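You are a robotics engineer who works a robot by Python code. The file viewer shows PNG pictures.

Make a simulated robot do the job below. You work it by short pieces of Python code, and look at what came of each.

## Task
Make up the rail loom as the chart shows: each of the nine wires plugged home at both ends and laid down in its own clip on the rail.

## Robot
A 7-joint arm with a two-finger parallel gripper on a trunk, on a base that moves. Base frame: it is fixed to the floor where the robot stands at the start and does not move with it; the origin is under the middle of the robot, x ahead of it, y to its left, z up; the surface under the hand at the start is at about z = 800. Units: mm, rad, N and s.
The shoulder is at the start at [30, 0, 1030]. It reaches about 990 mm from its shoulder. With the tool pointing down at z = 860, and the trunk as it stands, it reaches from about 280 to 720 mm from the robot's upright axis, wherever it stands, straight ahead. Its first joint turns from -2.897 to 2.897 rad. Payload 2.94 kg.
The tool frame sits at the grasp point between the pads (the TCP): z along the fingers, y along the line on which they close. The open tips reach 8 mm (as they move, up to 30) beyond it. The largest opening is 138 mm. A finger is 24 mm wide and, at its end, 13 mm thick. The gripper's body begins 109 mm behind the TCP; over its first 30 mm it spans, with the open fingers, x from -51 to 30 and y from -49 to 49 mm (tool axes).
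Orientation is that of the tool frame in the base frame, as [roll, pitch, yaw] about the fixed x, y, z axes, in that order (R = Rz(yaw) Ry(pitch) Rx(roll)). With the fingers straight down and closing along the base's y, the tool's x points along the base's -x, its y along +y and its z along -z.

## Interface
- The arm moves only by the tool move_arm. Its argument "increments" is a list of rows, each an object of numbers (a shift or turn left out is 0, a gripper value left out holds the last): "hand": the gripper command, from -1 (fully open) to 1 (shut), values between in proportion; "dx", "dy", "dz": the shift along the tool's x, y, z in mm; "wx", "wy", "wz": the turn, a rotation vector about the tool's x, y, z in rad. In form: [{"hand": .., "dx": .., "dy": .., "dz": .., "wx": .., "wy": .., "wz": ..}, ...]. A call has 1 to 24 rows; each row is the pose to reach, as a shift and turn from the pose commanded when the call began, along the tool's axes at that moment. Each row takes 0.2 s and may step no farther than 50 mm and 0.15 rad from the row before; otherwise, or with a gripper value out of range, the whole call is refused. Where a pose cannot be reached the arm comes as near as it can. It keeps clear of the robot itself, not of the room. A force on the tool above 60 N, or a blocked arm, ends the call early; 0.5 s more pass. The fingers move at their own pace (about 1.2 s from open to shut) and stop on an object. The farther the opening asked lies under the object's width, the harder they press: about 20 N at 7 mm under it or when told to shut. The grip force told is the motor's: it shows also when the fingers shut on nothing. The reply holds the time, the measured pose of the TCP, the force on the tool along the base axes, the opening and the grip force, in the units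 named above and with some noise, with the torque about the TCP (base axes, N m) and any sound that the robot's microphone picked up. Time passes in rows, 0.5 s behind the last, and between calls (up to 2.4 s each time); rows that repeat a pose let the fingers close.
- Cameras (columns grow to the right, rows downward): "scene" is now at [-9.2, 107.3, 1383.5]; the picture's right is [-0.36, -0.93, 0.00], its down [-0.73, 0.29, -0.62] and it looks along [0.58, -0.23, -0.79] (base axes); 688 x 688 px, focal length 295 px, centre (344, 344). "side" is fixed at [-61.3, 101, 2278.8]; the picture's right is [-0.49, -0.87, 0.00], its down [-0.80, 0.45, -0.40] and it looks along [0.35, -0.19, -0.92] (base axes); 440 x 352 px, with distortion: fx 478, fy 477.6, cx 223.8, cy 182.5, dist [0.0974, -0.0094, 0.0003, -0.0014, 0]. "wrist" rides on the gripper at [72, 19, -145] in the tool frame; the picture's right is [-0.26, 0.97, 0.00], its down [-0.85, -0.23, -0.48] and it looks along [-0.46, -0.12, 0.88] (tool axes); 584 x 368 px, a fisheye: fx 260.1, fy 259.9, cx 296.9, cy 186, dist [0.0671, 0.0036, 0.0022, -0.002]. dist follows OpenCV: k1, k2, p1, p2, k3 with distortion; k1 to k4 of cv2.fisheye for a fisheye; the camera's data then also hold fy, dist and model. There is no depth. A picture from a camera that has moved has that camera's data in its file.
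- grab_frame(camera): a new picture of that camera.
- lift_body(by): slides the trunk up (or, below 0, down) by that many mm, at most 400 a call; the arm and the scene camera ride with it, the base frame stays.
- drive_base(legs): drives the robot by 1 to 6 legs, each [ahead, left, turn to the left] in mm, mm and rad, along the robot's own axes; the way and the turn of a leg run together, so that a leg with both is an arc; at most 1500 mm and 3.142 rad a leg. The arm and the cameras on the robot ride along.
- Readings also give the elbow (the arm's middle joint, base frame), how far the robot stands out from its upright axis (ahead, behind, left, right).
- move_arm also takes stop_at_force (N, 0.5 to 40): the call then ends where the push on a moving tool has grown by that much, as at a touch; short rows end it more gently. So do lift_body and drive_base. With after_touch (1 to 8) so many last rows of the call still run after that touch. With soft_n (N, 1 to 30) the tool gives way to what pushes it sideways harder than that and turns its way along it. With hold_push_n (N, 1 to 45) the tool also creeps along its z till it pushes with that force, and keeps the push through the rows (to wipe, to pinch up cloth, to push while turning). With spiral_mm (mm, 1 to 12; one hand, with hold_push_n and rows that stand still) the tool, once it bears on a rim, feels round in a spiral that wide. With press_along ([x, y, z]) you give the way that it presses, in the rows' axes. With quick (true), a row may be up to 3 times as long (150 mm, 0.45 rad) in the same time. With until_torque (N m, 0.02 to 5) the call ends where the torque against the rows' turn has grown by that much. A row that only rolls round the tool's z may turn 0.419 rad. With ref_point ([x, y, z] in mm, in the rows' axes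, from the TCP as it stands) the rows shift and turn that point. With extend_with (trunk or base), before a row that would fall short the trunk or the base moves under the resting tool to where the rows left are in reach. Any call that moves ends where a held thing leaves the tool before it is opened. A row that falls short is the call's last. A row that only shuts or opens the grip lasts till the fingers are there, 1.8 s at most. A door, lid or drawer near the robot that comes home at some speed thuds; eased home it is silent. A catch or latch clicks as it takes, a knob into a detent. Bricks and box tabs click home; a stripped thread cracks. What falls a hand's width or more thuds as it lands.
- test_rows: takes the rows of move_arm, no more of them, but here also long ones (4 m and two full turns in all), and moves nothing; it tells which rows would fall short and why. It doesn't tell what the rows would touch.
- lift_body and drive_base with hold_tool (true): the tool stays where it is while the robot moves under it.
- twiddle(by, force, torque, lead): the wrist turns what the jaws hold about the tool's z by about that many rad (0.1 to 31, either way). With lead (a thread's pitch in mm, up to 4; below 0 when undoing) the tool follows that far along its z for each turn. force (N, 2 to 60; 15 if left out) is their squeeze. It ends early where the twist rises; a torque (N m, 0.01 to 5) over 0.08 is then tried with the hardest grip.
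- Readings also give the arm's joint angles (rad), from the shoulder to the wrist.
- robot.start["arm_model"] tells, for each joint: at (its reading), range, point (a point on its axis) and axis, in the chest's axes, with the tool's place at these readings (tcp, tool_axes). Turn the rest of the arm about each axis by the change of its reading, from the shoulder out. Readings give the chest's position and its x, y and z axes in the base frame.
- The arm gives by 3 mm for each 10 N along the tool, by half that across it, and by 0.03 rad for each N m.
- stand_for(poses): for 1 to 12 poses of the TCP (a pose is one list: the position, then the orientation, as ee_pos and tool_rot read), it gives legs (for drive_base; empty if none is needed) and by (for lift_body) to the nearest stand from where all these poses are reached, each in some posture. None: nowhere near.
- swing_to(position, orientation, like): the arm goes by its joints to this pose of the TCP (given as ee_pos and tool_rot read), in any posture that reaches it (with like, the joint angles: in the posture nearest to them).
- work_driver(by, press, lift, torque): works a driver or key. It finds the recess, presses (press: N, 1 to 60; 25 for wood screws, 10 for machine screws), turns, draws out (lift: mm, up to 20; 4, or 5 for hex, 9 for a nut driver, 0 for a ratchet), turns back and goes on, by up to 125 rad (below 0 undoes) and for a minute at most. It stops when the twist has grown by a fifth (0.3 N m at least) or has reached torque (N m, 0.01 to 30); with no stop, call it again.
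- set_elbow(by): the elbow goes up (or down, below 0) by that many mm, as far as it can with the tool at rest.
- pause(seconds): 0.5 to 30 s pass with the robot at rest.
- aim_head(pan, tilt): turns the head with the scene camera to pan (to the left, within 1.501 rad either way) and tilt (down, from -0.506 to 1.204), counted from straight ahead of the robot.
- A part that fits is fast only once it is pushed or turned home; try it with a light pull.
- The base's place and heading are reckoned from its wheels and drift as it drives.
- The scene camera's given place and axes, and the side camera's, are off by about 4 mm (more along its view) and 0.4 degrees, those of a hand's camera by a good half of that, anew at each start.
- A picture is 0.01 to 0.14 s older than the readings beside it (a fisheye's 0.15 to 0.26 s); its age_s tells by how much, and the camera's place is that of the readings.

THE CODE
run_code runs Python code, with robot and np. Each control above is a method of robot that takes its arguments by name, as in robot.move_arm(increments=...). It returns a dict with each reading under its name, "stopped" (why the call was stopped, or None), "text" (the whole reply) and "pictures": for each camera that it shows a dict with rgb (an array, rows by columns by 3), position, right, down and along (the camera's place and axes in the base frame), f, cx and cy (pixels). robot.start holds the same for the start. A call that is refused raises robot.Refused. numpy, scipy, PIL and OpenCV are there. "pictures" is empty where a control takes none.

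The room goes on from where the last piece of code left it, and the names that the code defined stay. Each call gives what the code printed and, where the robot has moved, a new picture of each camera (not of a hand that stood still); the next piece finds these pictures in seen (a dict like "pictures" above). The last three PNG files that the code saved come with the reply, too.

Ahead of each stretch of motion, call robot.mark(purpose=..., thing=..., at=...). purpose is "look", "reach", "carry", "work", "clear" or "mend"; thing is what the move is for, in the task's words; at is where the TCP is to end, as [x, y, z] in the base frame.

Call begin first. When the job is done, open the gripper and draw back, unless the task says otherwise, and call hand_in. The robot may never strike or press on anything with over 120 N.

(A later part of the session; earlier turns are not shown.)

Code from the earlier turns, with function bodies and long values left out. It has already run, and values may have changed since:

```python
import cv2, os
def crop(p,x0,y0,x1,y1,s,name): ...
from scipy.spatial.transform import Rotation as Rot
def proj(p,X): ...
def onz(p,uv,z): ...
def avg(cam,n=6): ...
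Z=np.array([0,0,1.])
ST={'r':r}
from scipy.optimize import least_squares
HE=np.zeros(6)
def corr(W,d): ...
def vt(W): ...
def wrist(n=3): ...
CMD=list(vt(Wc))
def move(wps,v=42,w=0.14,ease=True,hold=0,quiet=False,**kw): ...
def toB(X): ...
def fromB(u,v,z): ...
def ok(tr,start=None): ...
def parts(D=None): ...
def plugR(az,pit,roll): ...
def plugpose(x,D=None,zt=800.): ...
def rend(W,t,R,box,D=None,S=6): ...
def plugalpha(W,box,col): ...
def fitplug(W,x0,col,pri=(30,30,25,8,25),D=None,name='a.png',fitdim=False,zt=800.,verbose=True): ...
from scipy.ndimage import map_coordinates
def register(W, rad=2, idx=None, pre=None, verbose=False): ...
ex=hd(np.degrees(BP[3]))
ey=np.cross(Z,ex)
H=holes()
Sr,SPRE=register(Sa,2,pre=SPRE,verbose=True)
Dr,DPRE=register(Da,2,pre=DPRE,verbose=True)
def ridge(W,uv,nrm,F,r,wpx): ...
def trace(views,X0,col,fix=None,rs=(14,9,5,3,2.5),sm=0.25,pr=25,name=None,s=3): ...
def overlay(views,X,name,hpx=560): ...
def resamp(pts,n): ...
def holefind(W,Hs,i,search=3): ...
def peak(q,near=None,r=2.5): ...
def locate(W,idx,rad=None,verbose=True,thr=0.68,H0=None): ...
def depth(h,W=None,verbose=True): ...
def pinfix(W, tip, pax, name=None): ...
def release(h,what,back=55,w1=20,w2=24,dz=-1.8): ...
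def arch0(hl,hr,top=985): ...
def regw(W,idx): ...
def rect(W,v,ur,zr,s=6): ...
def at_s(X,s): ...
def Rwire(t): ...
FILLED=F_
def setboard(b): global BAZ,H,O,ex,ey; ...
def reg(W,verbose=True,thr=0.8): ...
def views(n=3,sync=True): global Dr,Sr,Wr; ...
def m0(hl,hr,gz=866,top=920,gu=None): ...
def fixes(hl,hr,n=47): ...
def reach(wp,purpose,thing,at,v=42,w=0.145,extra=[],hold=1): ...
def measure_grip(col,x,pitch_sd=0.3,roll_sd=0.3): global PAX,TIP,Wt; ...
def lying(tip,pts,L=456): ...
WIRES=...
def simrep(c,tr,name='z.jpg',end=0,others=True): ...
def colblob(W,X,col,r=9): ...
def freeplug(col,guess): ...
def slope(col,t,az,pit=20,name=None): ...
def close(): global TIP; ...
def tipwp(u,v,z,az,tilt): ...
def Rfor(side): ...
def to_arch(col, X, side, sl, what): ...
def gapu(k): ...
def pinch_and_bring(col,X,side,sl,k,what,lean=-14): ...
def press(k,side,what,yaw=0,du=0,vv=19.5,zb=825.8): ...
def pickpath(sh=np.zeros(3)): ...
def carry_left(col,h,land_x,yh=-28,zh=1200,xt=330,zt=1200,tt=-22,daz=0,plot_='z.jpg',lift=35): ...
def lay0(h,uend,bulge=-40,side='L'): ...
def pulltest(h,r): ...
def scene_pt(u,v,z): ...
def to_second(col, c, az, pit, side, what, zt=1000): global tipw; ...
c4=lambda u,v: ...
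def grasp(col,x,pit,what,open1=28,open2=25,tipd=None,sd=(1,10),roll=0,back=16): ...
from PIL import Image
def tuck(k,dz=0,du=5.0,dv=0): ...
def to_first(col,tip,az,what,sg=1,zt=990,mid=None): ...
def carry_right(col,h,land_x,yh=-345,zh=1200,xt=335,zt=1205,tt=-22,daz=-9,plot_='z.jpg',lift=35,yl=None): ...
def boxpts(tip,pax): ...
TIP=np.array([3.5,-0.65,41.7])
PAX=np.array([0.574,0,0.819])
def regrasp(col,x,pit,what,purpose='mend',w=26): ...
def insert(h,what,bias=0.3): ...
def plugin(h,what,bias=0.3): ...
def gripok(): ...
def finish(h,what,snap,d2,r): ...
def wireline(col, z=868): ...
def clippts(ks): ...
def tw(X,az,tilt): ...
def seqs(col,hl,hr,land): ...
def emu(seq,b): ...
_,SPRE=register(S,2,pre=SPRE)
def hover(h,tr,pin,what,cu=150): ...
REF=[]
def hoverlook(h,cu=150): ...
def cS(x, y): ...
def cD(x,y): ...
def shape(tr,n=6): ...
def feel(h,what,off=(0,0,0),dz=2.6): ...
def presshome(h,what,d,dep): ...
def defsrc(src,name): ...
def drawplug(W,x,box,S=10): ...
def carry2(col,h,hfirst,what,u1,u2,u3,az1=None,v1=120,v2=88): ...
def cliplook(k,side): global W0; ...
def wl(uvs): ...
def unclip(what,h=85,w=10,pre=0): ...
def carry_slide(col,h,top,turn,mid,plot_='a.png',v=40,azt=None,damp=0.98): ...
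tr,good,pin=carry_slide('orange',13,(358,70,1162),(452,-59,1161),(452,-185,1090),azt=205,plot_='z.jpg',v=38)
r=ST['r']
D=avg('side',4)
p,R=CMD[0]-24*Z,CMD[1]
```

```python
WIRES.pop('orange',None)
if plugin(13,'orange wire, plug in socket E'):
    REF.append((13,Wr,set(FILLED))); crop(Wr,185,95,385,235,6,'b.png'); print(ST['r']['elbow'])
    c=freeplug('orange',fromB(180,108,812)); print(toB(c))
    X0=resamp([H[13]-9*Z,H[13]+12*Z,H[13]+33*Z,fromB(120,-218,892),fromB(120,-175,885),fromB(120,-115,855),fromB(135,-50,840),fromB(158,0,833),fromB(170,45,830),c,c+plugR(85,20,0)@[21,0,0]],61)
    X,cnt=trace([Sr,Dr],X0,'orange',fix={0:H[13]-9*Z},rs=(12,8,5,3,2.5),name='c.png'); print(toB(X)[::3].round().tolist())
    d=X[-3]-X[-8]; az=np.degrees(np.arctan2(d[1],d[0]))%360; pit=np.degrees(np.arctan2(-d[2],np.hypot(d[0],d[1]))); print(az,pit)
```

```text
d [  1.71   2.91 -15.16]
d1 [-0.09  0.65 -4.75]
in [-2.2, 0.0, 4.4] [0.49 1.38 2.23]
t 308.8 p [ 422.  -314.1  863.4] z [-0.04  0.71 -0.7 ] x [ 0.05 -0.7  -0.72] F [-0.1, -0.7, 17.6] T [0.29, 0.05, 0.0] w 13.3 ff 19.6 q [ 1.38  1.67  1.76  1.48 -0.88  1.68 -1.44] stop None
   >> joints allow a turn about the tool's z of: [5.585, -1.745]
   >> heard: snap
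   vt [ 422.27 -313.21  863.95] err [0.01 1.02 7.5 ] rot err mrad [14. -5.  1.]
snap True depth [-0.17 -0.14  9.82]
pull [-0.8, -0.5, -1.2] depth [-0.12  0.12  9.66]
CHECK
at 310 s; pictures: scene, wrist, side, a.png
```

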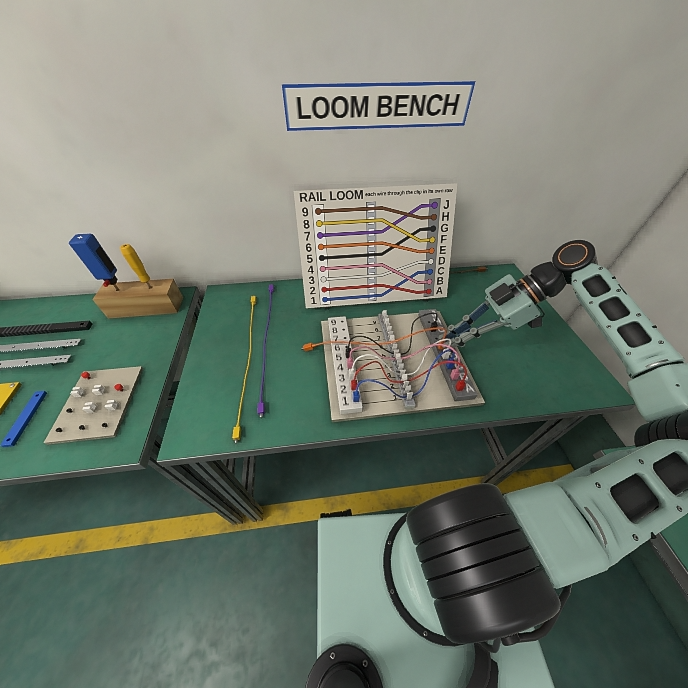

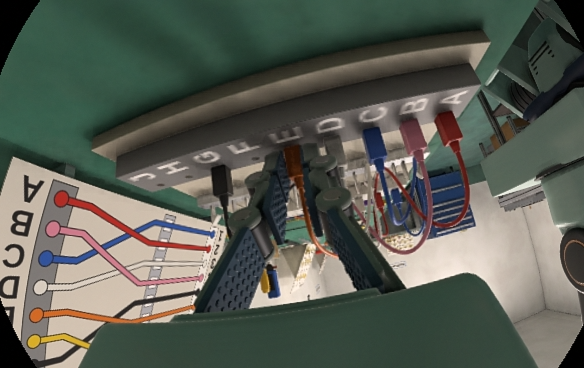

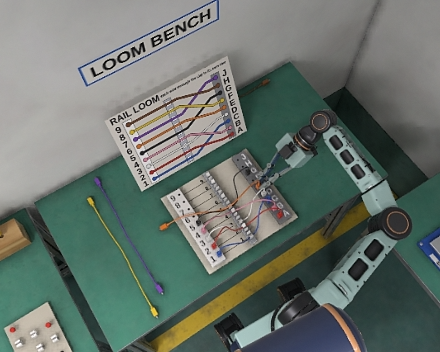

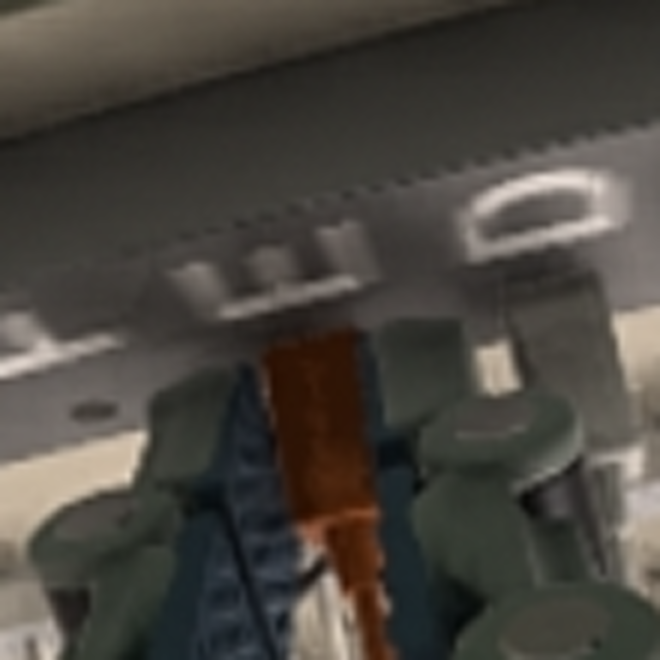

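```python
def pullmore(h):
    r=move([(CMD[0]+1.8*Z,CMD[1])],v=4,ease=False,hold=1,quiet=True); d=depth(h,verbose=False); print('pull',r['ft_force'],'depth',d); return r,d
def finish(h,what,snap,d2,r):
    if snap and d2[2]>7.8:
        r,d=pulltest(h,r)
        if d[2]>d2[2]-1.2 and r['ft_force'][2]>=-2.5: r,d=pullmore(h)
        if d[2]>d2[2]-1.3 and r['ft_force'][2]<-2.5:
            tight=(h-1 in FILLED and h+1 in FILLED)
            release(h,what,w1=18 if tight else 19.5,w2=23); views(); return True
    print('CHECK'); return False
def findfree(col,h,uf):
    global c,X,az,pit
    u=30*(h%9); c=freeplug(col,fromB(uf,108,812)); print(toB(c)); uf=toB(c)[0][0]; U=lambda q,b:u+(uf-u)*q-b
    X0=resamp([H[h]-9*Z,H[h]+12*Z,H[h]+33*Z,fromB(u,-218,892),fromB(U(.1,8),-175,885),fromB(U(.3,20),-115,852),fromB(U(.52,15),-50,838),fromB(U(.68,5),0,833),fromB(U(.82,0),45,830),c,c+plugR(85,20,0)@[21,0,0]],61)
    X,cnt=trace([Sr,Dr],X0,col,fix={0:H[h]-9*Z},rs=(12,8,5,3,2.5),name='c.png'); print(toB(X)[::3].round().tolist())
    d=X[-4]-X[-9]; az=np.degrees(np.arctan2(d[1],d[0]))%360; pit=np.degrees(np.arctan2(-d[2],np.hypot(d[0],d[1]))); print(az,pit)
r,d=pullmore(13)
if d[2]>8.6 and r['ft_force'][2]<-2.5:
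    release(13,'orange wire, plug in socket E',w1=19.5,w2=23); views()
    REF.append((13,Wr,set(FILLED))); crop(Wr,185,95,385,235,6,'b.png'); print(ST['r']['elbow']); findfree('orange',13,180)
```

```text
pull [-2.7, -0.6, -7.8] depth [-0.04  0.06  9.53]
t 312.0 p [ 424.  -350.5  905.6] z [-0.05  0.71 -0.71] x [ 0.05 -0.7  -0.71] F [-0.1, 0.8, 0.5] T [-0.02, 0.0, -0.03] w 22.4 ff 0.1 q [ 1.36  1.59  1.79  1.35 -0.83  1.78 -1.48] stop None
   >> joints allow a turn about the tool's z of: [5.411, -1.571]
   vt [ 424.71 -351.11  906.07] err [-0.09  1.92  1.03] rot err mrad [2. 3. 2.]
reg [5, 14, 16, 17] [-0.52  1.28 -0.69] [ 1.12  3.68 -1.39] [0.2 0.1 0.1 0. ]
[94.9, -499.9, 1026.4]
plug centre scene [453.07  36.41 813.  ] side [455.26  36.9  813.  ]
[[177.15  93.23 813.  ]]
[[120.0, -230.0, 822.0], [121.0, -233.0, 842.0], [122.0, -232.0, 865.0], [120.0, -226.0, 891.0], [116.0, -206.0, 908.0], [110.0, -179.0, 912.0], [104.0, -154.0, 913.0], [99.0, -130.0, 910.0], [96.0, -109.0, 902.0], [97.0, -91.0, 892.0], [104.0, -74.0, 883.0], [113.0, -58.0, 873.0], [125.0, -42.0, 864.0], [138.0, -25.0, 855.0], [150.0, -8.0, 846.0], [160.0, 11.0, 839.0], [168.0, 31.0, 833.0], [174.0, 50.0, 825.0], [178.0, 70.0, 815.0], [180.0, 89.0, 805.0], [184.0, 110.0, 797.0]]
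85.39416839359797 27.53631730635039
at 312 s; pictures: scene, wrist, side, b.png, c.png
```

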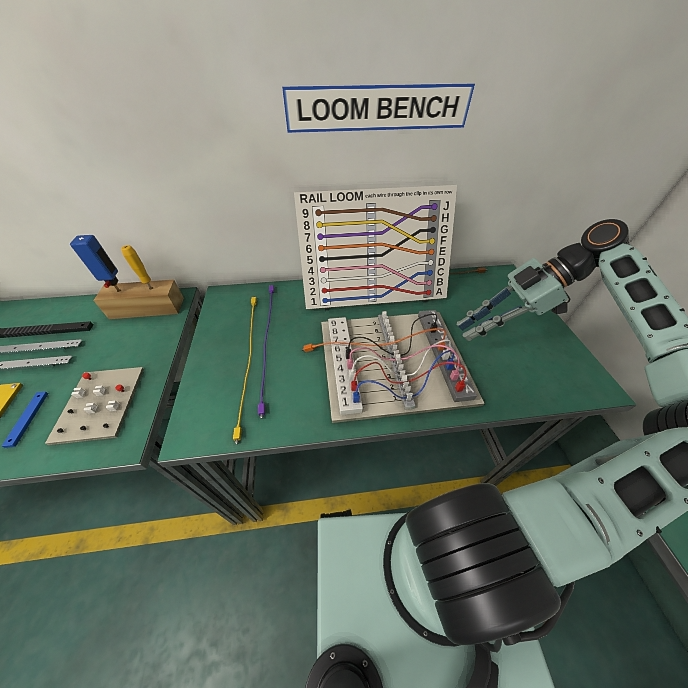

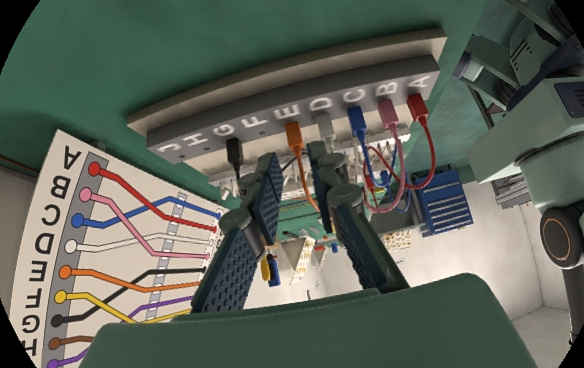

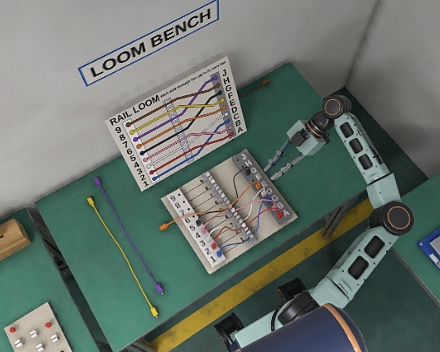

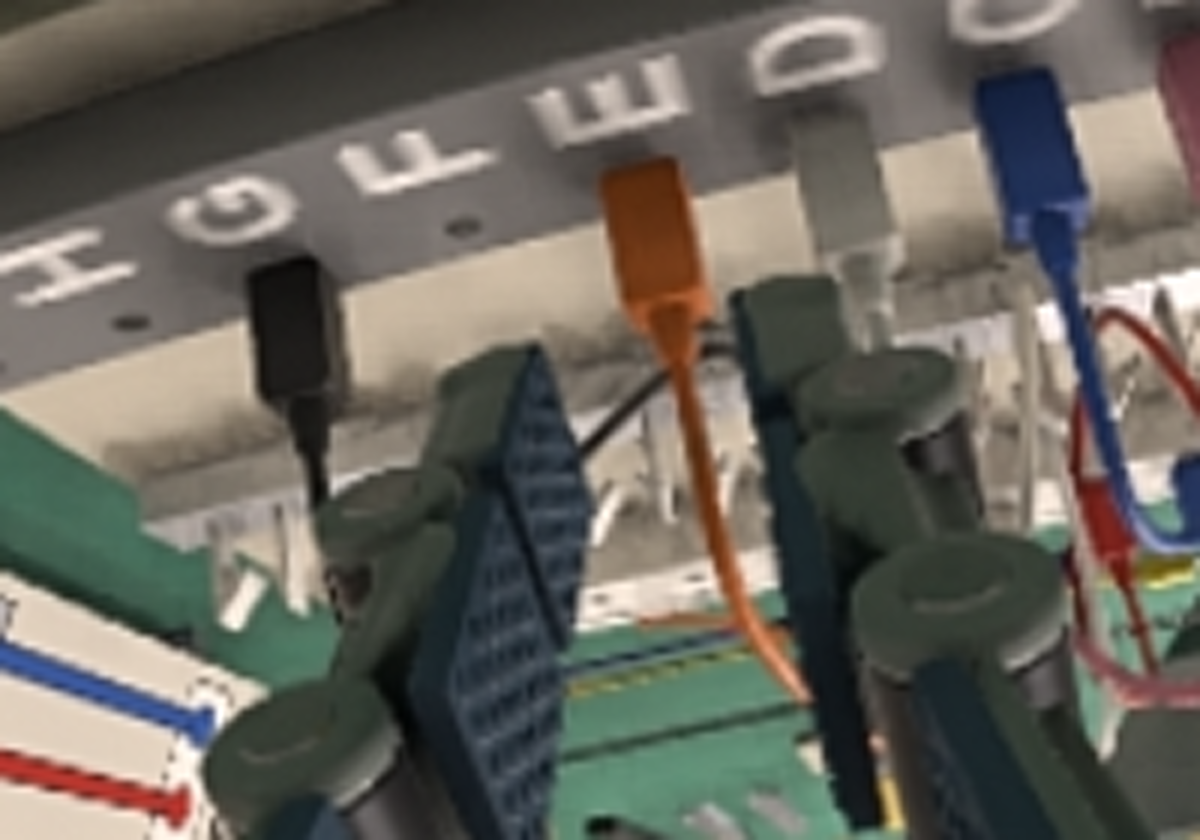

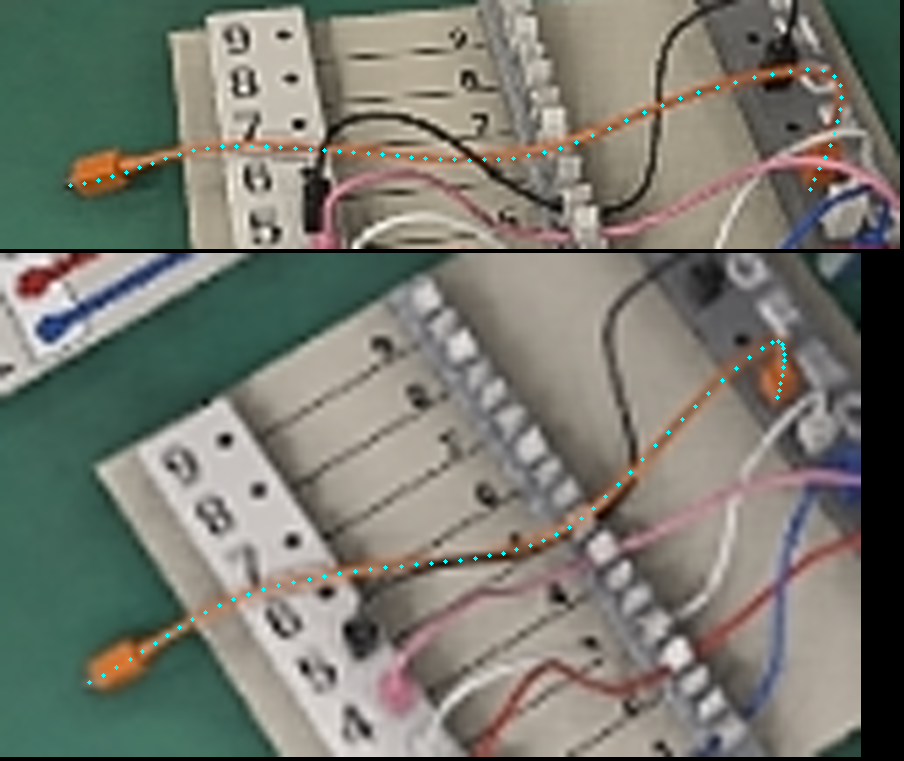

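```python
robot.mark(purpose='clear',thing='elbow raised clear of the finished wires',at=CMD[0].round().tolist())
r=robot.set_elbow(by=240); ST['r']=r; print(r['elbow'],r['joint angles'],r['ee_pos'],r['stopped'],r['ft_force']); views()
```

```text
[176.8, -358.9, 1253.7] [0.84, 0.794, 0.213, 1.349, 0.414, 1.573, -2.41] [424.4, -350.1, 905.8] None [-0.4, -0.1, -0.4]
reg [5, 14, 16, 17] [-0.53 -0.29 -0.71] [-0.18  2.39  0.53] [0.1 0.1 0.1 0.1]
at 314 s; pictures: scene, wrist, side
```

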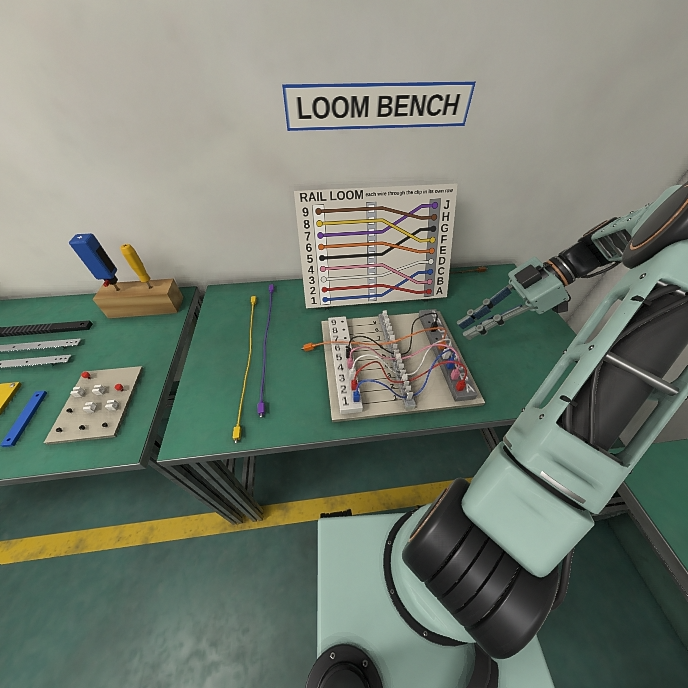

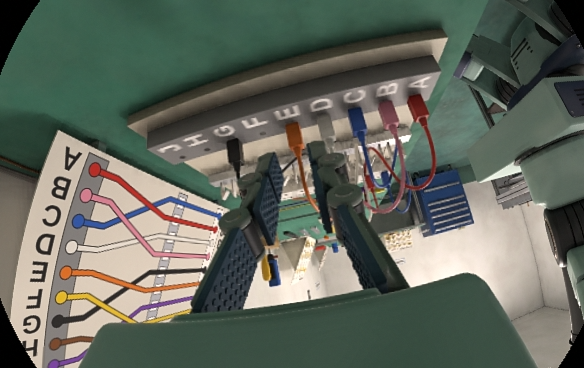

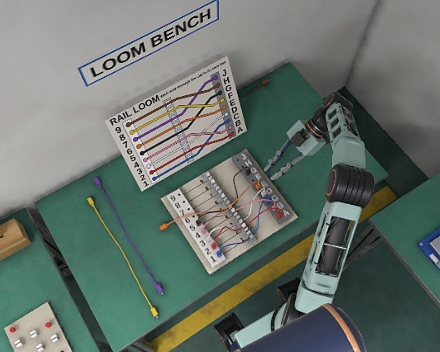

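```python
def sidecheck(col,x,ps):
    S8,_=register(avg('scene',10),2,pre=SPRE); ims=[]
    for p0 in ps:
        o=fitplug(Wr,[x[0],x[1],x[2],p0,0],col,pri=(30,30,25,0.3,25),name=None); q=proj(S8,o[0][None])[0].astype(int); ims.append(drawplug(S8,o[2],(q[0]-6,q[1]-14,q[0]+38,q[1]+6),22))
    Image.fromarray(np.vstack(ims)).save('c.png')
out=to_second('orange',c,85,24,'L','orange wire, second plug'); print(toB(out[0]),ST['r']['elbow']); sidecheck('orange',out[2],(21,27))
```

```text
t 320.6 p [456.4   9.7 884. ] z [ 0.03  0.35 -0.94] x [0.09 0.93 0.35] F [0.0, 0.2, 0.2] T [0.02, 0.02, 0.0] w 33.5 ff 0.1 q [-0.23  0.42 -0.09  1.86  0.52  0.85  1.46] stop None
   >> joints allow a turn about the tool's z of: [1.745, -5.76]
   vt [456.38  11.65 882.4 ] err [ 3.89  1.66 -4.48] rot err mrad [ -8.   5. -10.]
reg [5, 6, 8] [-0.14  1.49 -0.25] [-2.19 -0.26 -2.96] [0.3 0.3 0.1]
plug tip [458.26  56.   801.1 ] az,pitch,roll [86.11 29.54  1.1 ] dims [] cost 0.49
[[182.6  112.25 801.1 ]] [163.2, -122.3, 1339.8]
plug tip [458.42  57.18 802.17] az,pitch,roll [85.16 21.3   0.62] dims [] cost 0.49
plug tip [458.27  56.37 801.19] az,pitch,roll [85.83 27.11  1.02] dims [] cost 0.49
at 321 s; pictures: scene, wrist, side, a.png, b.png, c.png
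```

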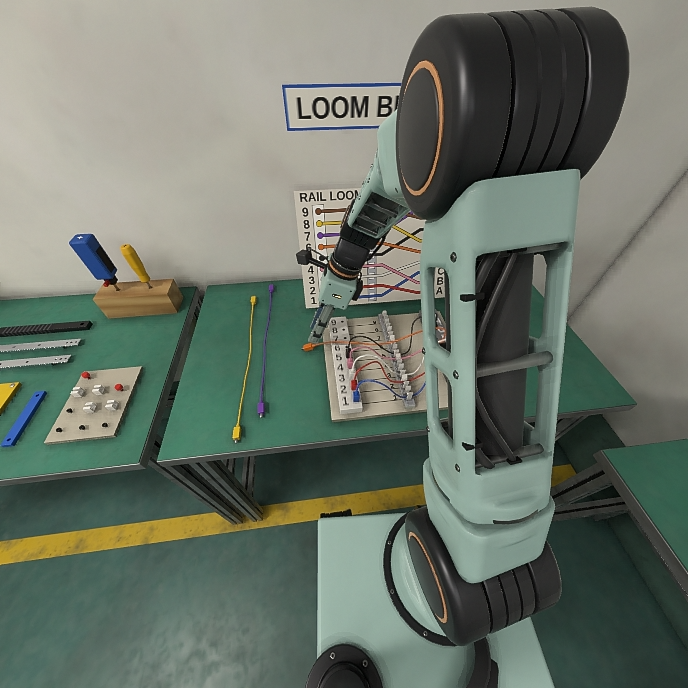

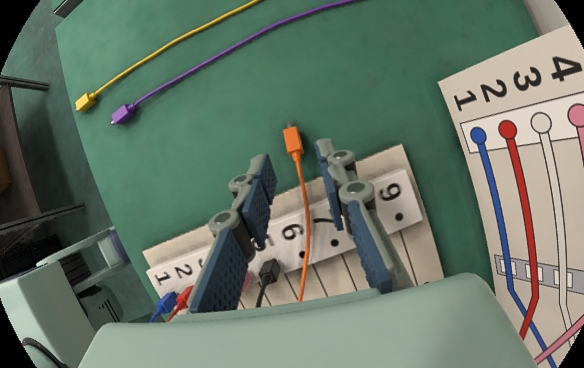

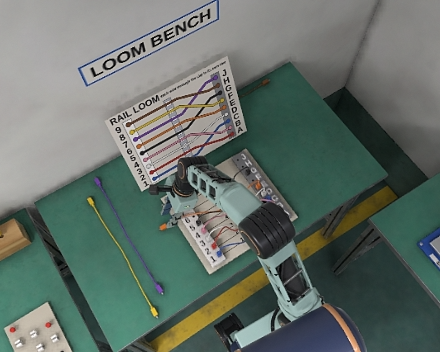

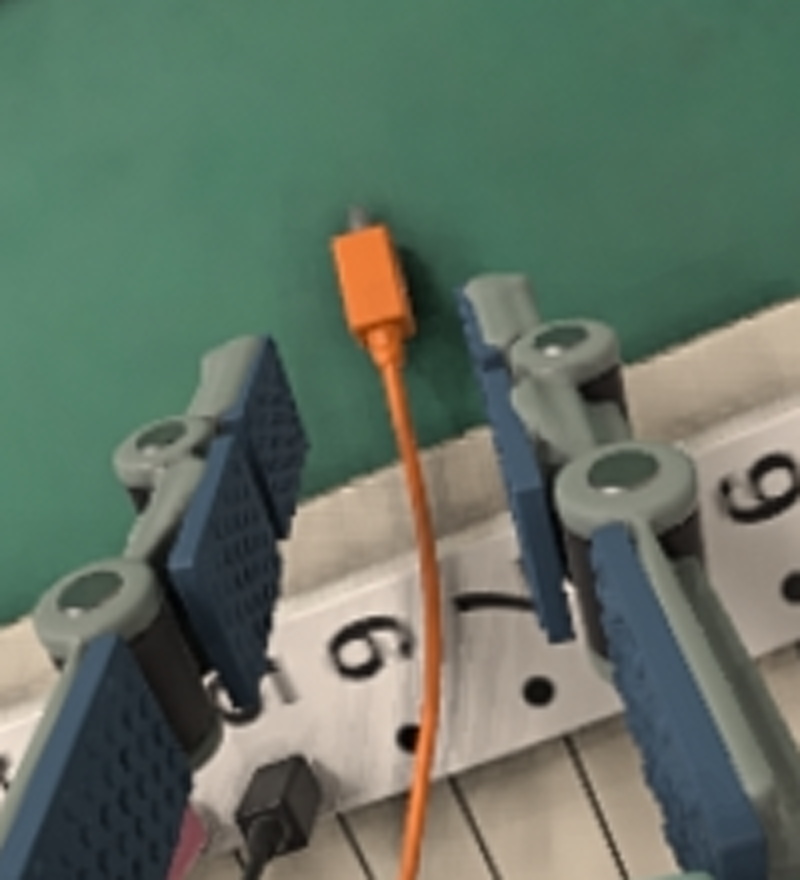

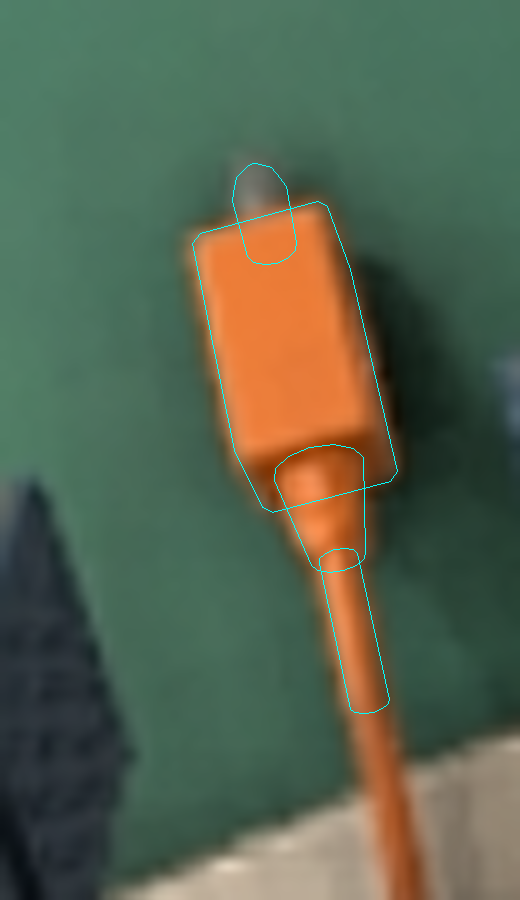

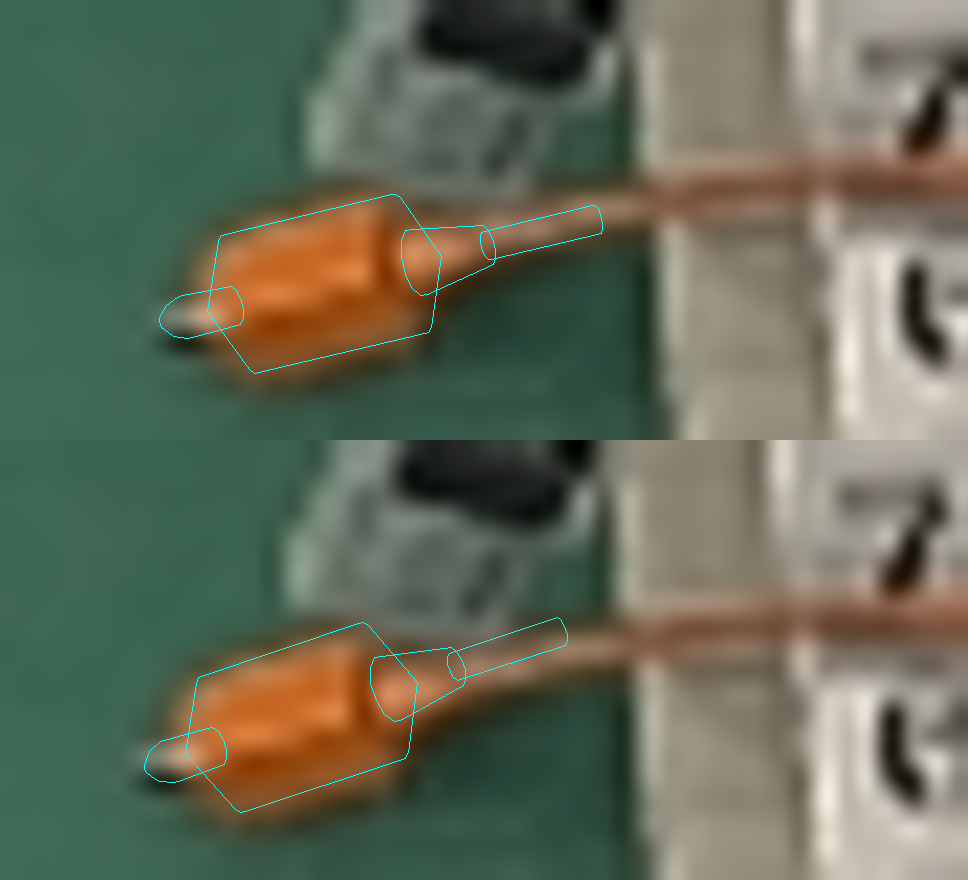

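```python
x=grasp('orange',[458.4,57.2,85.2,21,0],21,'orange wire, second plug',sd=(0.5,10))
if x is not None and gripok():
    r=close(); print(TIP,PAX)
    if 12<r['width']<14.5: r=carry2('orange',5,13,'orange wire, second plug to socket 6',190,186,168,v1=116)
```

```text
plug tip [458.28  56.64 801.34] az,pitch,roll [85.69 25.37  0.78] dims [] cost 0.5
apex [[155.0, 87.0, 806.0], [168.0, 85.0, 806.0], [190.0, 82.0, 806.0], [203.0, 80.0, 806.0]]
t 322.2 p [456.2  24.3 839.2] z [ 0.04  0.41 -0.91] x [0.07 0.91 0.41] F [-0.6, -0.5, 0.1] T [0.02, 0.01, -0.01] w 25.5 ff 0.0 q [-0.2   0.5  -0.06  1.9   0.67  0.75  1.3 ] stop None
   >> joints allow a turn about the tool's z of: [1.92, -5.76]
   vt [455.92  27.14 839.73] err [-0.71  1.08  2.32] rot err mrad [ 4. -3. -6.]
plug tip [458.15  57.23 802.1 ] az,pitch,roll [85.3  22.46  2.62] dims [] cost 0.71
tip in tool [13.2  -0.52 46.12] axis [0.69 0.   0.73] along 41.94004223752887 across -23.271911778818495
t 322.8 p [456.3  24.4 839.2] z [ 0.04  0.41 -0.91] x [0.07 0.91 0.41] F [0.4, -0.5, 0.2] T [-0.02, -0.01, -0.01] w 13.3 ff 20.0 q [-0.2   0.5  -0.06  1.9   0.67  0.75  1.3 ] stop None
   >> mean force: [-0.07, 0.15, 0.13]
   >> joints allow a turn about the tool's z of: [1.92, -5.76]
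   vt [455.94  27.13 839.73] err [-0.7   1.08  2.32] rot err mrad [ 4. -3. -6.]
pin px shift along,across 0.25 -0.15 width px 5.5 -> [13.39 -0.7  46.17]
[13.39 -0.7  46.17] [0.69 0.   0.73]
[np.float64(354.0), np.float64(344.0), np.float64(316.0), np.float64(262.0), np.float64(235.0), np.float64(232.0)]
t 326.3 p [433.8 -38.1 888.7] z [ 0.04 -0.68 -0.73] x [-0.05  0.73 -0.68] F [-0.2, -0.3, -0.7] T [0.05, 0.01, 0.01] w 13.3 ff 20.1 q [-0.84  0.67 -0.32  1.64 -0.48  1.28  2.29] stop None
   >> joints allow a turn about the tool's z of: [1.92, -5.76]
   vt [432.43 -35.57 888.56] err [-0.35  0.69  0.13] rot err mrad [ 6.  3. -2.]
reg [5, 6, 7, 8, 17] [-0.76  0.1   0.19] [ 1.43  5.24 -0.64] [0.1 0.1 0.1 0.1 0.2]
board shift [-1.78 -0.58  0.46] rot mrad [ 0.18 -2.82 -4.24] res {5: 0.1, 6: 0.1, 7: 0.1, 8: 0.1}
[ -1.26  -1.32 -14.66]
at 326 s; pictures: scene, wrist, side, a.png, b.png, c.png
```

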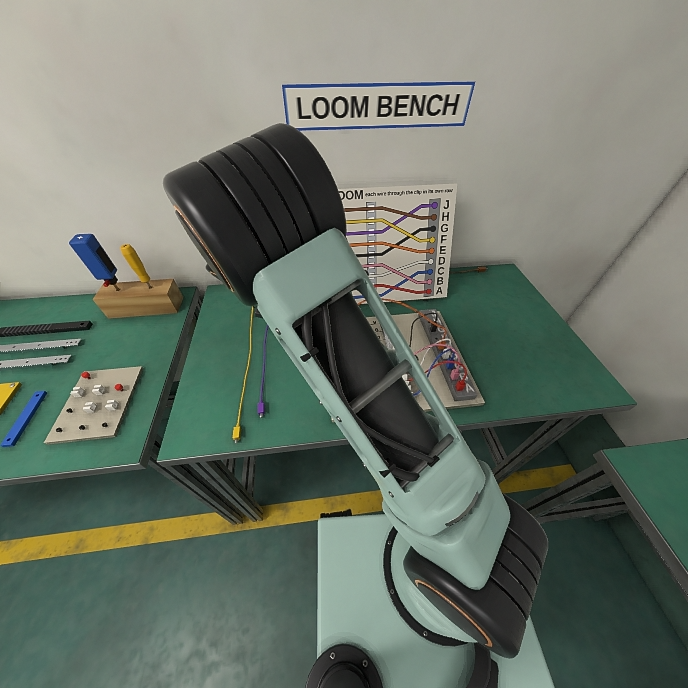

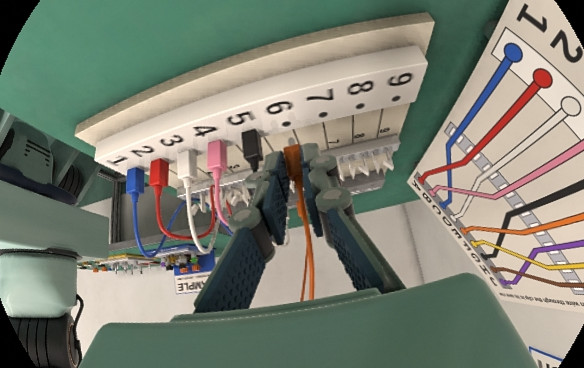

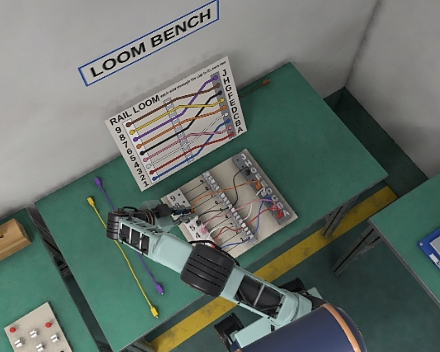

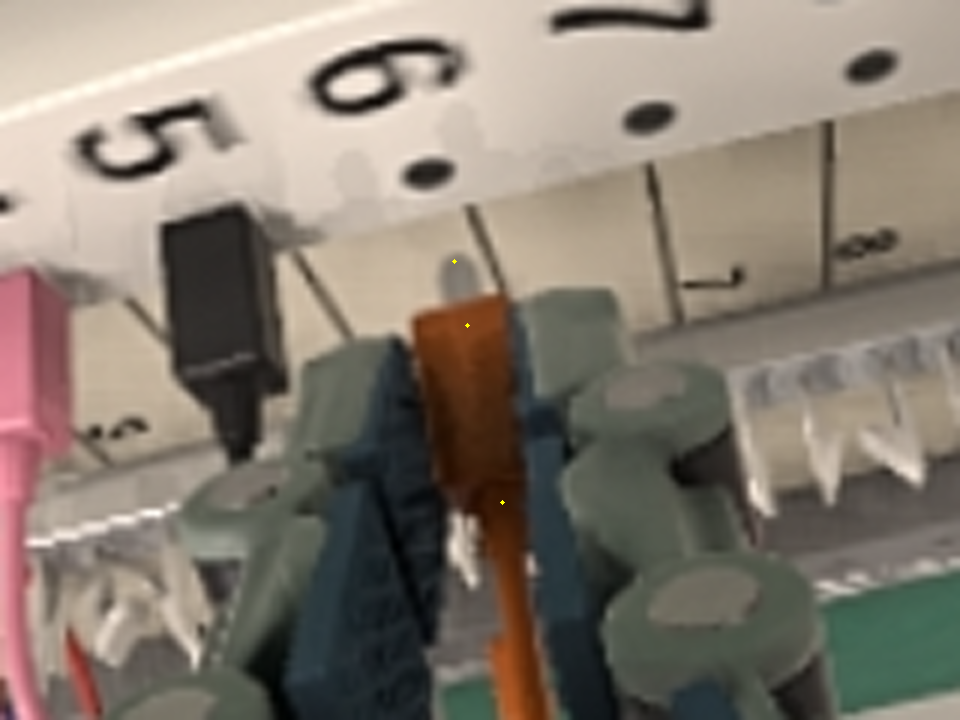

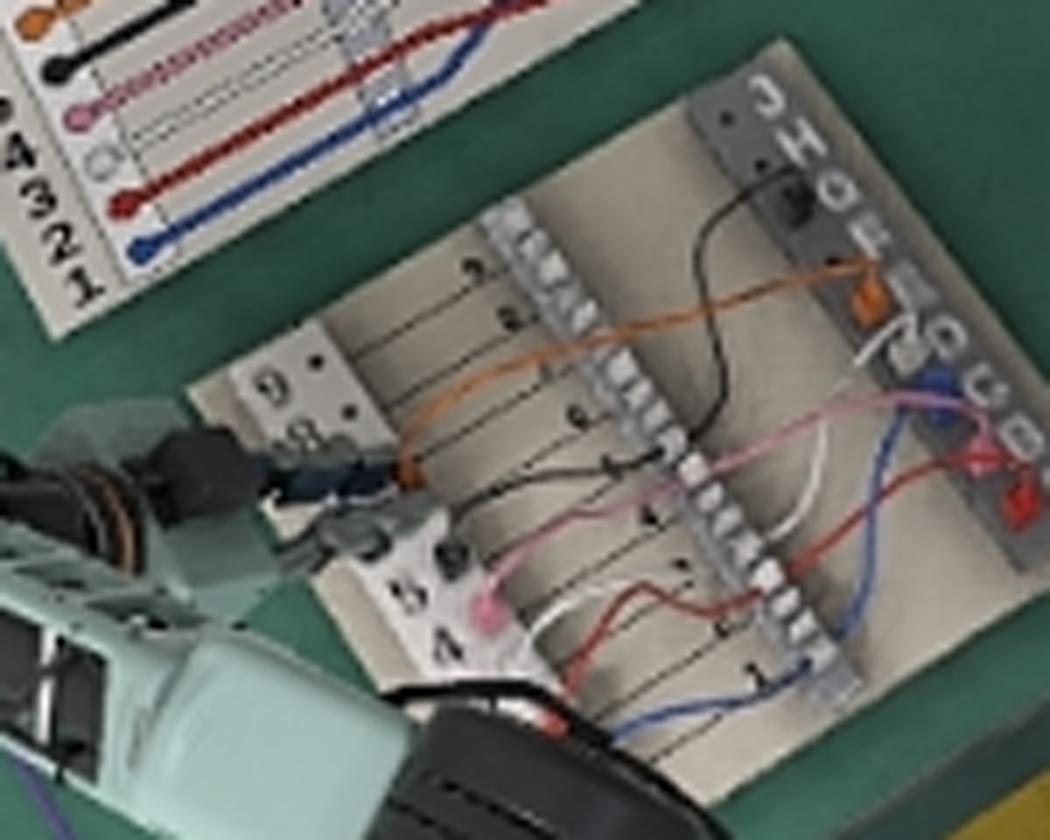

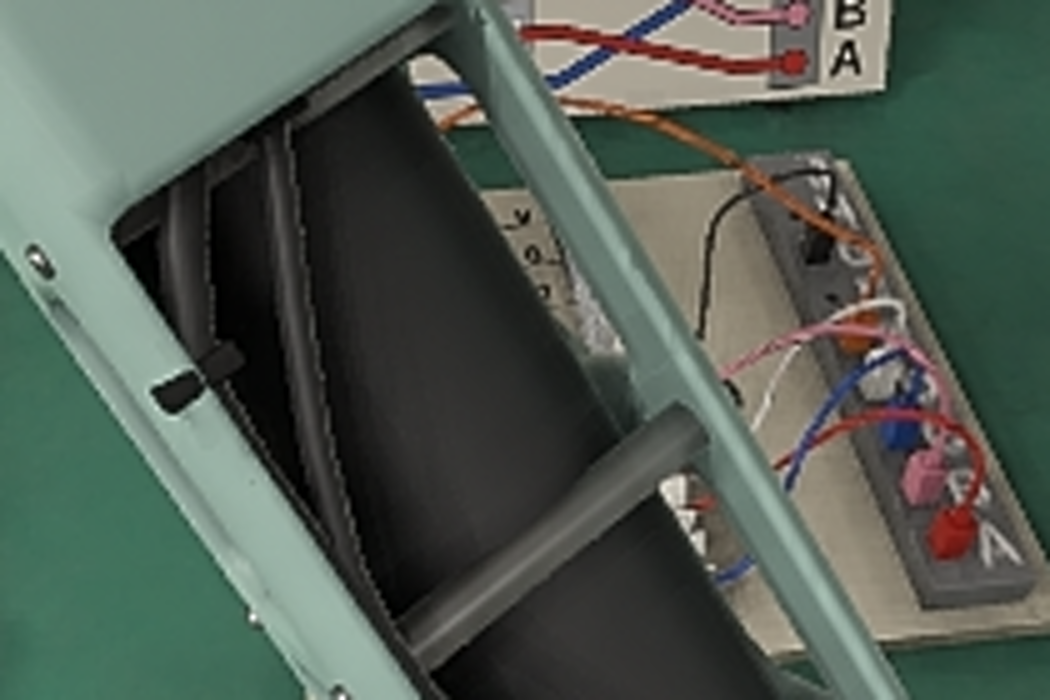

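```python
GU,GV=np.meshgrid(np.arange(-14,14.01,0.5),np.arange(-13,13.01,0.5))
def gcen(i): return fromB(30*(i%9),19 if i<9 else -249,830.7)
def gpatch(W,i,tf=lambda X:X):
    P=gcen(i)+GU[...,None]*ex+GV[...,None]*ey; uv=proj(W,tf(P.reshape(-1,3)))
    if uv.min()<3 or uv[:,0].max()>580 or uv[:,1].max()>364: return None
    g=np.log(W['rgb'].astype(float).mean(2)+10); a=map_coordinates(g,[uv[:,1],uv[:,0]],order=3).reshape(GU.shape).astype(np.float32)
    a=cv2.GaussianBlur(a,(0,0),1.0)-cv2.GaussianBlur(a,(0,0),6); return a
GREF={}
for i in range(18):
    cand=[(np.linalg.norm(gcen(i)-W['position']),k) for k,(h,W,F) in enumerate(REF) if (h<9)==(i<9) and len([j for j in range(9*(i//9),9*(i//9)+9) if j not in F])>=4]
    ps=[gpatch(REF[k][1],i) for d_,k in sorted(cand)[:3]]; ps=[p for p in ps if p is not None]
    if ps: GREF[i]=np.mean(ps,0)
Image.fromarray(np.clip(128+250*np.vstack([np.hstack([GREF[i] for i in range(b,b+9)]) for b in (0,9)]),0,255).astype('uint8')).resize((57*9*3,53*2*3)).save('a.png')
def gmatch(W,i,tf):
    a=gpatch(W,i,tf)
    if a is None or i not in GREF: return None
    s=cv2.matchTemplate(a,GREF[i][7:-7,6:-6],cv2.TM_CCOEFF_NORMED); y,x=np.unravel_index(s.argmax(),s.shape)
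    if s.max()<0.8 or not(0<y<s.shape[0]-1 and 0<x<s.shape[1]-1): return None
    f=lambda m,c,p:0.5*(m-p)/(m-2*c+p); du=(x+f(*s[y,x-1:x+2])-6)*0.5; dv=(y+f(*s[y-1:y+2,x])-7)*0.5
    return proj(W,tf((gcen(i)+du*ex+dv*ey)[None]))[0]
def locate2(W,h,holes_=None,verbose=False):
    b=9*(h//9); idx=[i for i in range(b,b+9) if i not in FILLED] if holes_ is None else holes_; c=H[h]
    def tf(x,X): return (X-c)@Rot.from_rotvec(x[3:]).as_matrix().T+c+x[:3]
    Hs=H.copy(); o={}; x=np.zeros(6); x[:3]=(W['position']-corr(W,HE)['position'])
    T=lambda X:tf(x,X)
    # coarse start from the glyph of this socket and its neighbours
    best=(-9,x.copy()); r0=c-W['position']; r0/=np.linalg.norm(r0); e1=np.cross(r0,Z); e1/=np.linalg.norm(e1); e2=np.cross(r0,e1); near=[i for i in range(b,b+9) if abs(i-h)<=2 and i in GREF]
    for a in np.arange(-4,4.1,2):
        for bb in np.arange(-3,3.1,1):
            y=x.copy(); y[:3]+=a*e1+bb*e2; sc=0
            for i in near:
                p_=gpatch(W,i,lambda X:tf(y,X))
                if p_ is not None: sc+=np.corrcoef(p_.ravel(),GREF[i].ravel())[0,1]
            if sc>best[0]: best=(sc,y)
    x=best[1]
    for it in range(3):
        P=[];U=[];S=[];nm=[]
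        for i in range(b,b+9):
            if abs(i-h)>5: continue
            u=gmatch(W,i,lambda X:tf(x,X))
            if u is not None: P.append(gcen(i)); U.append(u); S.append(0.22+0.04*abs(i-h)); nm.append('g%d'%i)
        if it>0:
            Hn=tf(x,H)
            for i in idx:
                q=holefind(W,Hn,i,9)
                if q is None: continue
                u,s=peak(q,proj(W,Hn[i])[0])
                if s>0.7 and np.linalg.norm(u-proj(W,Hn[i])[0])<1.2: P.append(H[i]); U.append(u); S.append(0.18); nm.append('h%d'%i)
        P=np.array(P);U=np.array(U);S=np.array(S)[:,None]
        f=lambda y:np.r_[((proj(W,tf(y,P))-U)/S).ravel(),y[:3]/[3,3,2],y[3:]/[0.004,0.004,0.006]]
        x=least_squares(f,x,x_scale=[1,1,1,.005,.005,.005],loss='soft_l1',f_scale=2).x
    if verbose: print('shift',x[:3],dict(zip(nm,np.linalg.norm(proj(W,tf(x,P))-U,axis=1).round(1).tolist())))
    return tf(x,H)
W=wrist(4); p,R=vt(W)
print(depth(5,W)); print(locate2(W,5,verbose=True)[5]-p-R@TIP); print(locate2(W,5,holes_=[5],verbose=True)[5]-p-R@TIP); print(locate2(W,5,holes_=[])[5]-p-R@TIP)
for h,Wq,F in REF: print(h,locate2(Wq,h,holes_=[])[h]-H[h])
```

```text
board shift [-1.78 -0.58  0.46] rot mrad [ 0.18 -2.82 -4.25] res {5: 0.1, 6: 0.1, 7: 0.1, 8: 0.1}
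[ -1.26  -1.33 -14.66]
shift [-1.8  -0.35  0.29] {'g0': 0.2, 'g1': 0.1, 'g2': 0.1, 'g3': 0.0, 'g4': 0.0, 'g5': 0.0, 'g6': 0.1, 'g7': 0.1, 'g8': 0.2, 'h5': 0.0, 'h6': 0.2, 'h7': 0.1, 'h8': 0.1}
[ -1.27  -1.28 -14.71]
shift [-1.84 -0.46  0.24] {'g0': 0.1, 'g1': 0.1, 'g2': 0.0, 'g3': 0.0, 'g4': 0.0, 'g5': 0.0, 'g6': 0.0, 'g7': 0.0, 'g8': 0.1, 'h5': 0.0}
[ -1.31  -1.39 -14.76]
[ -1.3   -1.39 -14.75]
15 [ 0.03 -0.02 -0.01]
15 [-0.04 -0.32  0.19]
15 [-0.23 -0.44  0.19]
4 [-0.05  0.13  0.1 ]
4 [-0.    0.52  0.25]
13 [ 0.13  0.54 -0.28]
13 [-0.05 -0.67  0.23]
5 [-0.02 -0.46 -0.26]
at 326 s; pictures: a.png
```

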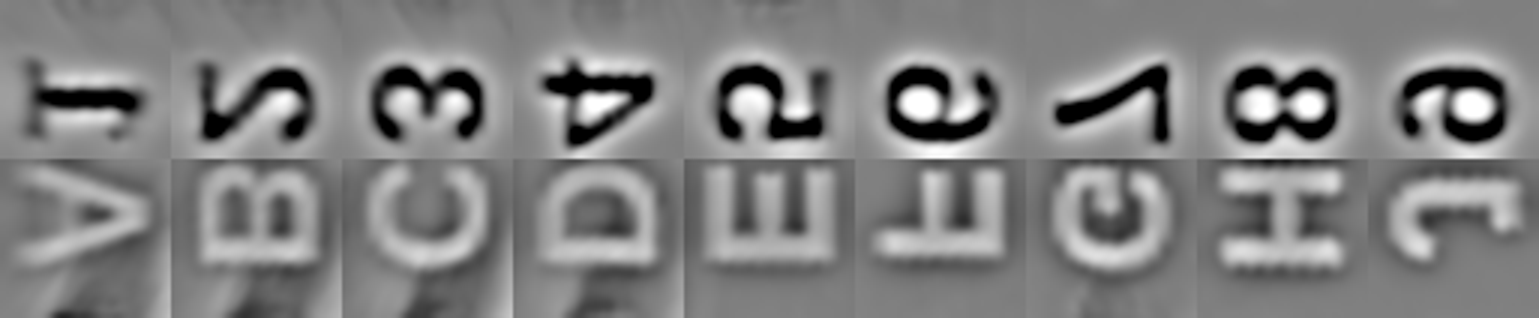

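```python
def gcen(i): return fromB(30*(i%9),22.3 if i<9 else -252.3,830.7)
GREF={}
for i in range(18):
    cand=[(np.linalg.norm(gcen(i)-W['position']),k) for k,(h,W,F) in enumerate(REF) if (h<9)==(i<9) and len([j for j in range(9*(i//9),9*(i//9)+9) if j not in F])>=4]
    ps=[gpatch(REF[k][1],i) for d_,k in sorted(cand)[:3]]; ps=[p for p in ps if p is not None]
    if ps: GREF[i]=np.mean(ps,0)
depth0=depth
def depth(h,W=None,verbose=True):
    W=W or wrist(4); p,R=vt(W); return locate2(W,h,verbose=verbose)[h]-(p+R@TIP)
d=depth(5); print(d)
if np.linalg.norm(d-[-1.26,-1.33,-14.66])<0.8 and plugin(5,'orange wire, plug in socket 6'):
    crop(Wr,215,95,415,235,6,'b.png')
    X0=resamp([H[5]-9*Z,H[5]+12*Z,H[5]+33*Z,fromB(150,-4,895),fromB(146,-35,955),fromB(138,-100,985),fromB(128,-165,945),fromB(121,-220,897),H[13]+33*Z,H[13]+12*Z,H[13]-9*Z],47)
    X,cnt=trace([Sr,Dr,Wr],X0,'orange',fix=fixes(5,13),name='c.png'); print(cnt.sum(1)); print(toB(X)[::3].round().tolist()); print(at_s(X,214))
```

```text
shift [-1.81 -0.35  0.29] {'g0': 0.2, 'g1': 0.1, 'g2': 0.1, 'g3': 0.0, 'g4': 0.0, 'g5': 0.0, 'g6': 0.1, 'g7': 0.1, 'g8': 0.2, 'h5': 0.0, 'h6': 0.2, 'h7': 0.1, 'h8': 0.1}
[ -1.27  -1.29 -14.71]
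d [ -1.29  -0.98 -14.71]
d1 [ 1.48 -0.25 -4.26]
in [2.4, 2.8, 5.6] [ 0.11 -0.64  2.63]
t 330.3 p [433.3 -38.  865.1] z [ 0.05 -0.69 -0.72] x [-0.05  0.72 -0.69] F [0.0, 1.8, 18.6] T [-0.29, 0.0, 0.04] w 13.3 ff 19.7 q [-0.85  0.72 -0.32  1.66 -0.48  1.24  2.33] stop None
   >> joints allow a turn about the tool's z of: [1.92, -5.76]
   >> heard: snap
   vt [431.82 -35.82 864.44] err [-0.65  0.96  7.15] rot err mrad [-15.  -3.   1.]
snap True depth [-0.1  -0.15  8.76]
pull [2.6, 0.3, -3.3] depth [-0.2  -0.32  8.71]
t 333.1 p [428.   -1.5 903.6] z [ 0.05 -0.68 -0.73] x [-0.05  0.73 -0.68] F [-0.7, 0.7, -0.2] T [0.0, -0.01, -0.01] w 23.6 ff 0.2 q [-0.89  0.68 -0.3   1.57 -0.45  1.36  2.3 ] stop None
   >> joints allow a turn about the tool's z of: [1.92, -5.76]
   vt [426.13  -0.09 904.11] err [-3.9  -0.81 -1.25] rot err mrad [ 4. -2.  3.]
reg [6, 7, 8] [ 0.75 -0.11 -0.77] [0.42 1.16 0.31] [0.1 0.1 0. ]
[ 3 15 32]
[[150.0, 0.0, 822.0], [150.0, 0.0, 851.0], [150.0, 1.0, 881.0], [148.0, -4.0, 911.0], [142.0, -14.0, 938.0], [135.0, -31.0, 960.0], [128.0, -55.0, 974.0], [121.0, -83.0, 981.0], [116.0, -112.0, 977.0], [114.0, -137.0, 964.0], [116.0, -160.0, 947.0], [119.0, -184.0, 930.0], [121.0, -207.0, 911.0], [123.0, -224.0, 888.0], [122.0, -230.0, 861.0], [120.0, -230.0, 832.0]]
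(array([ 409.36, -150.22,  981.22]), array([-0.11, -0.99, -0.02]), np.float64(449.6611512237074))
at 333 s; pictures: scene, wrist, side, a.png, b.png, c.png
```

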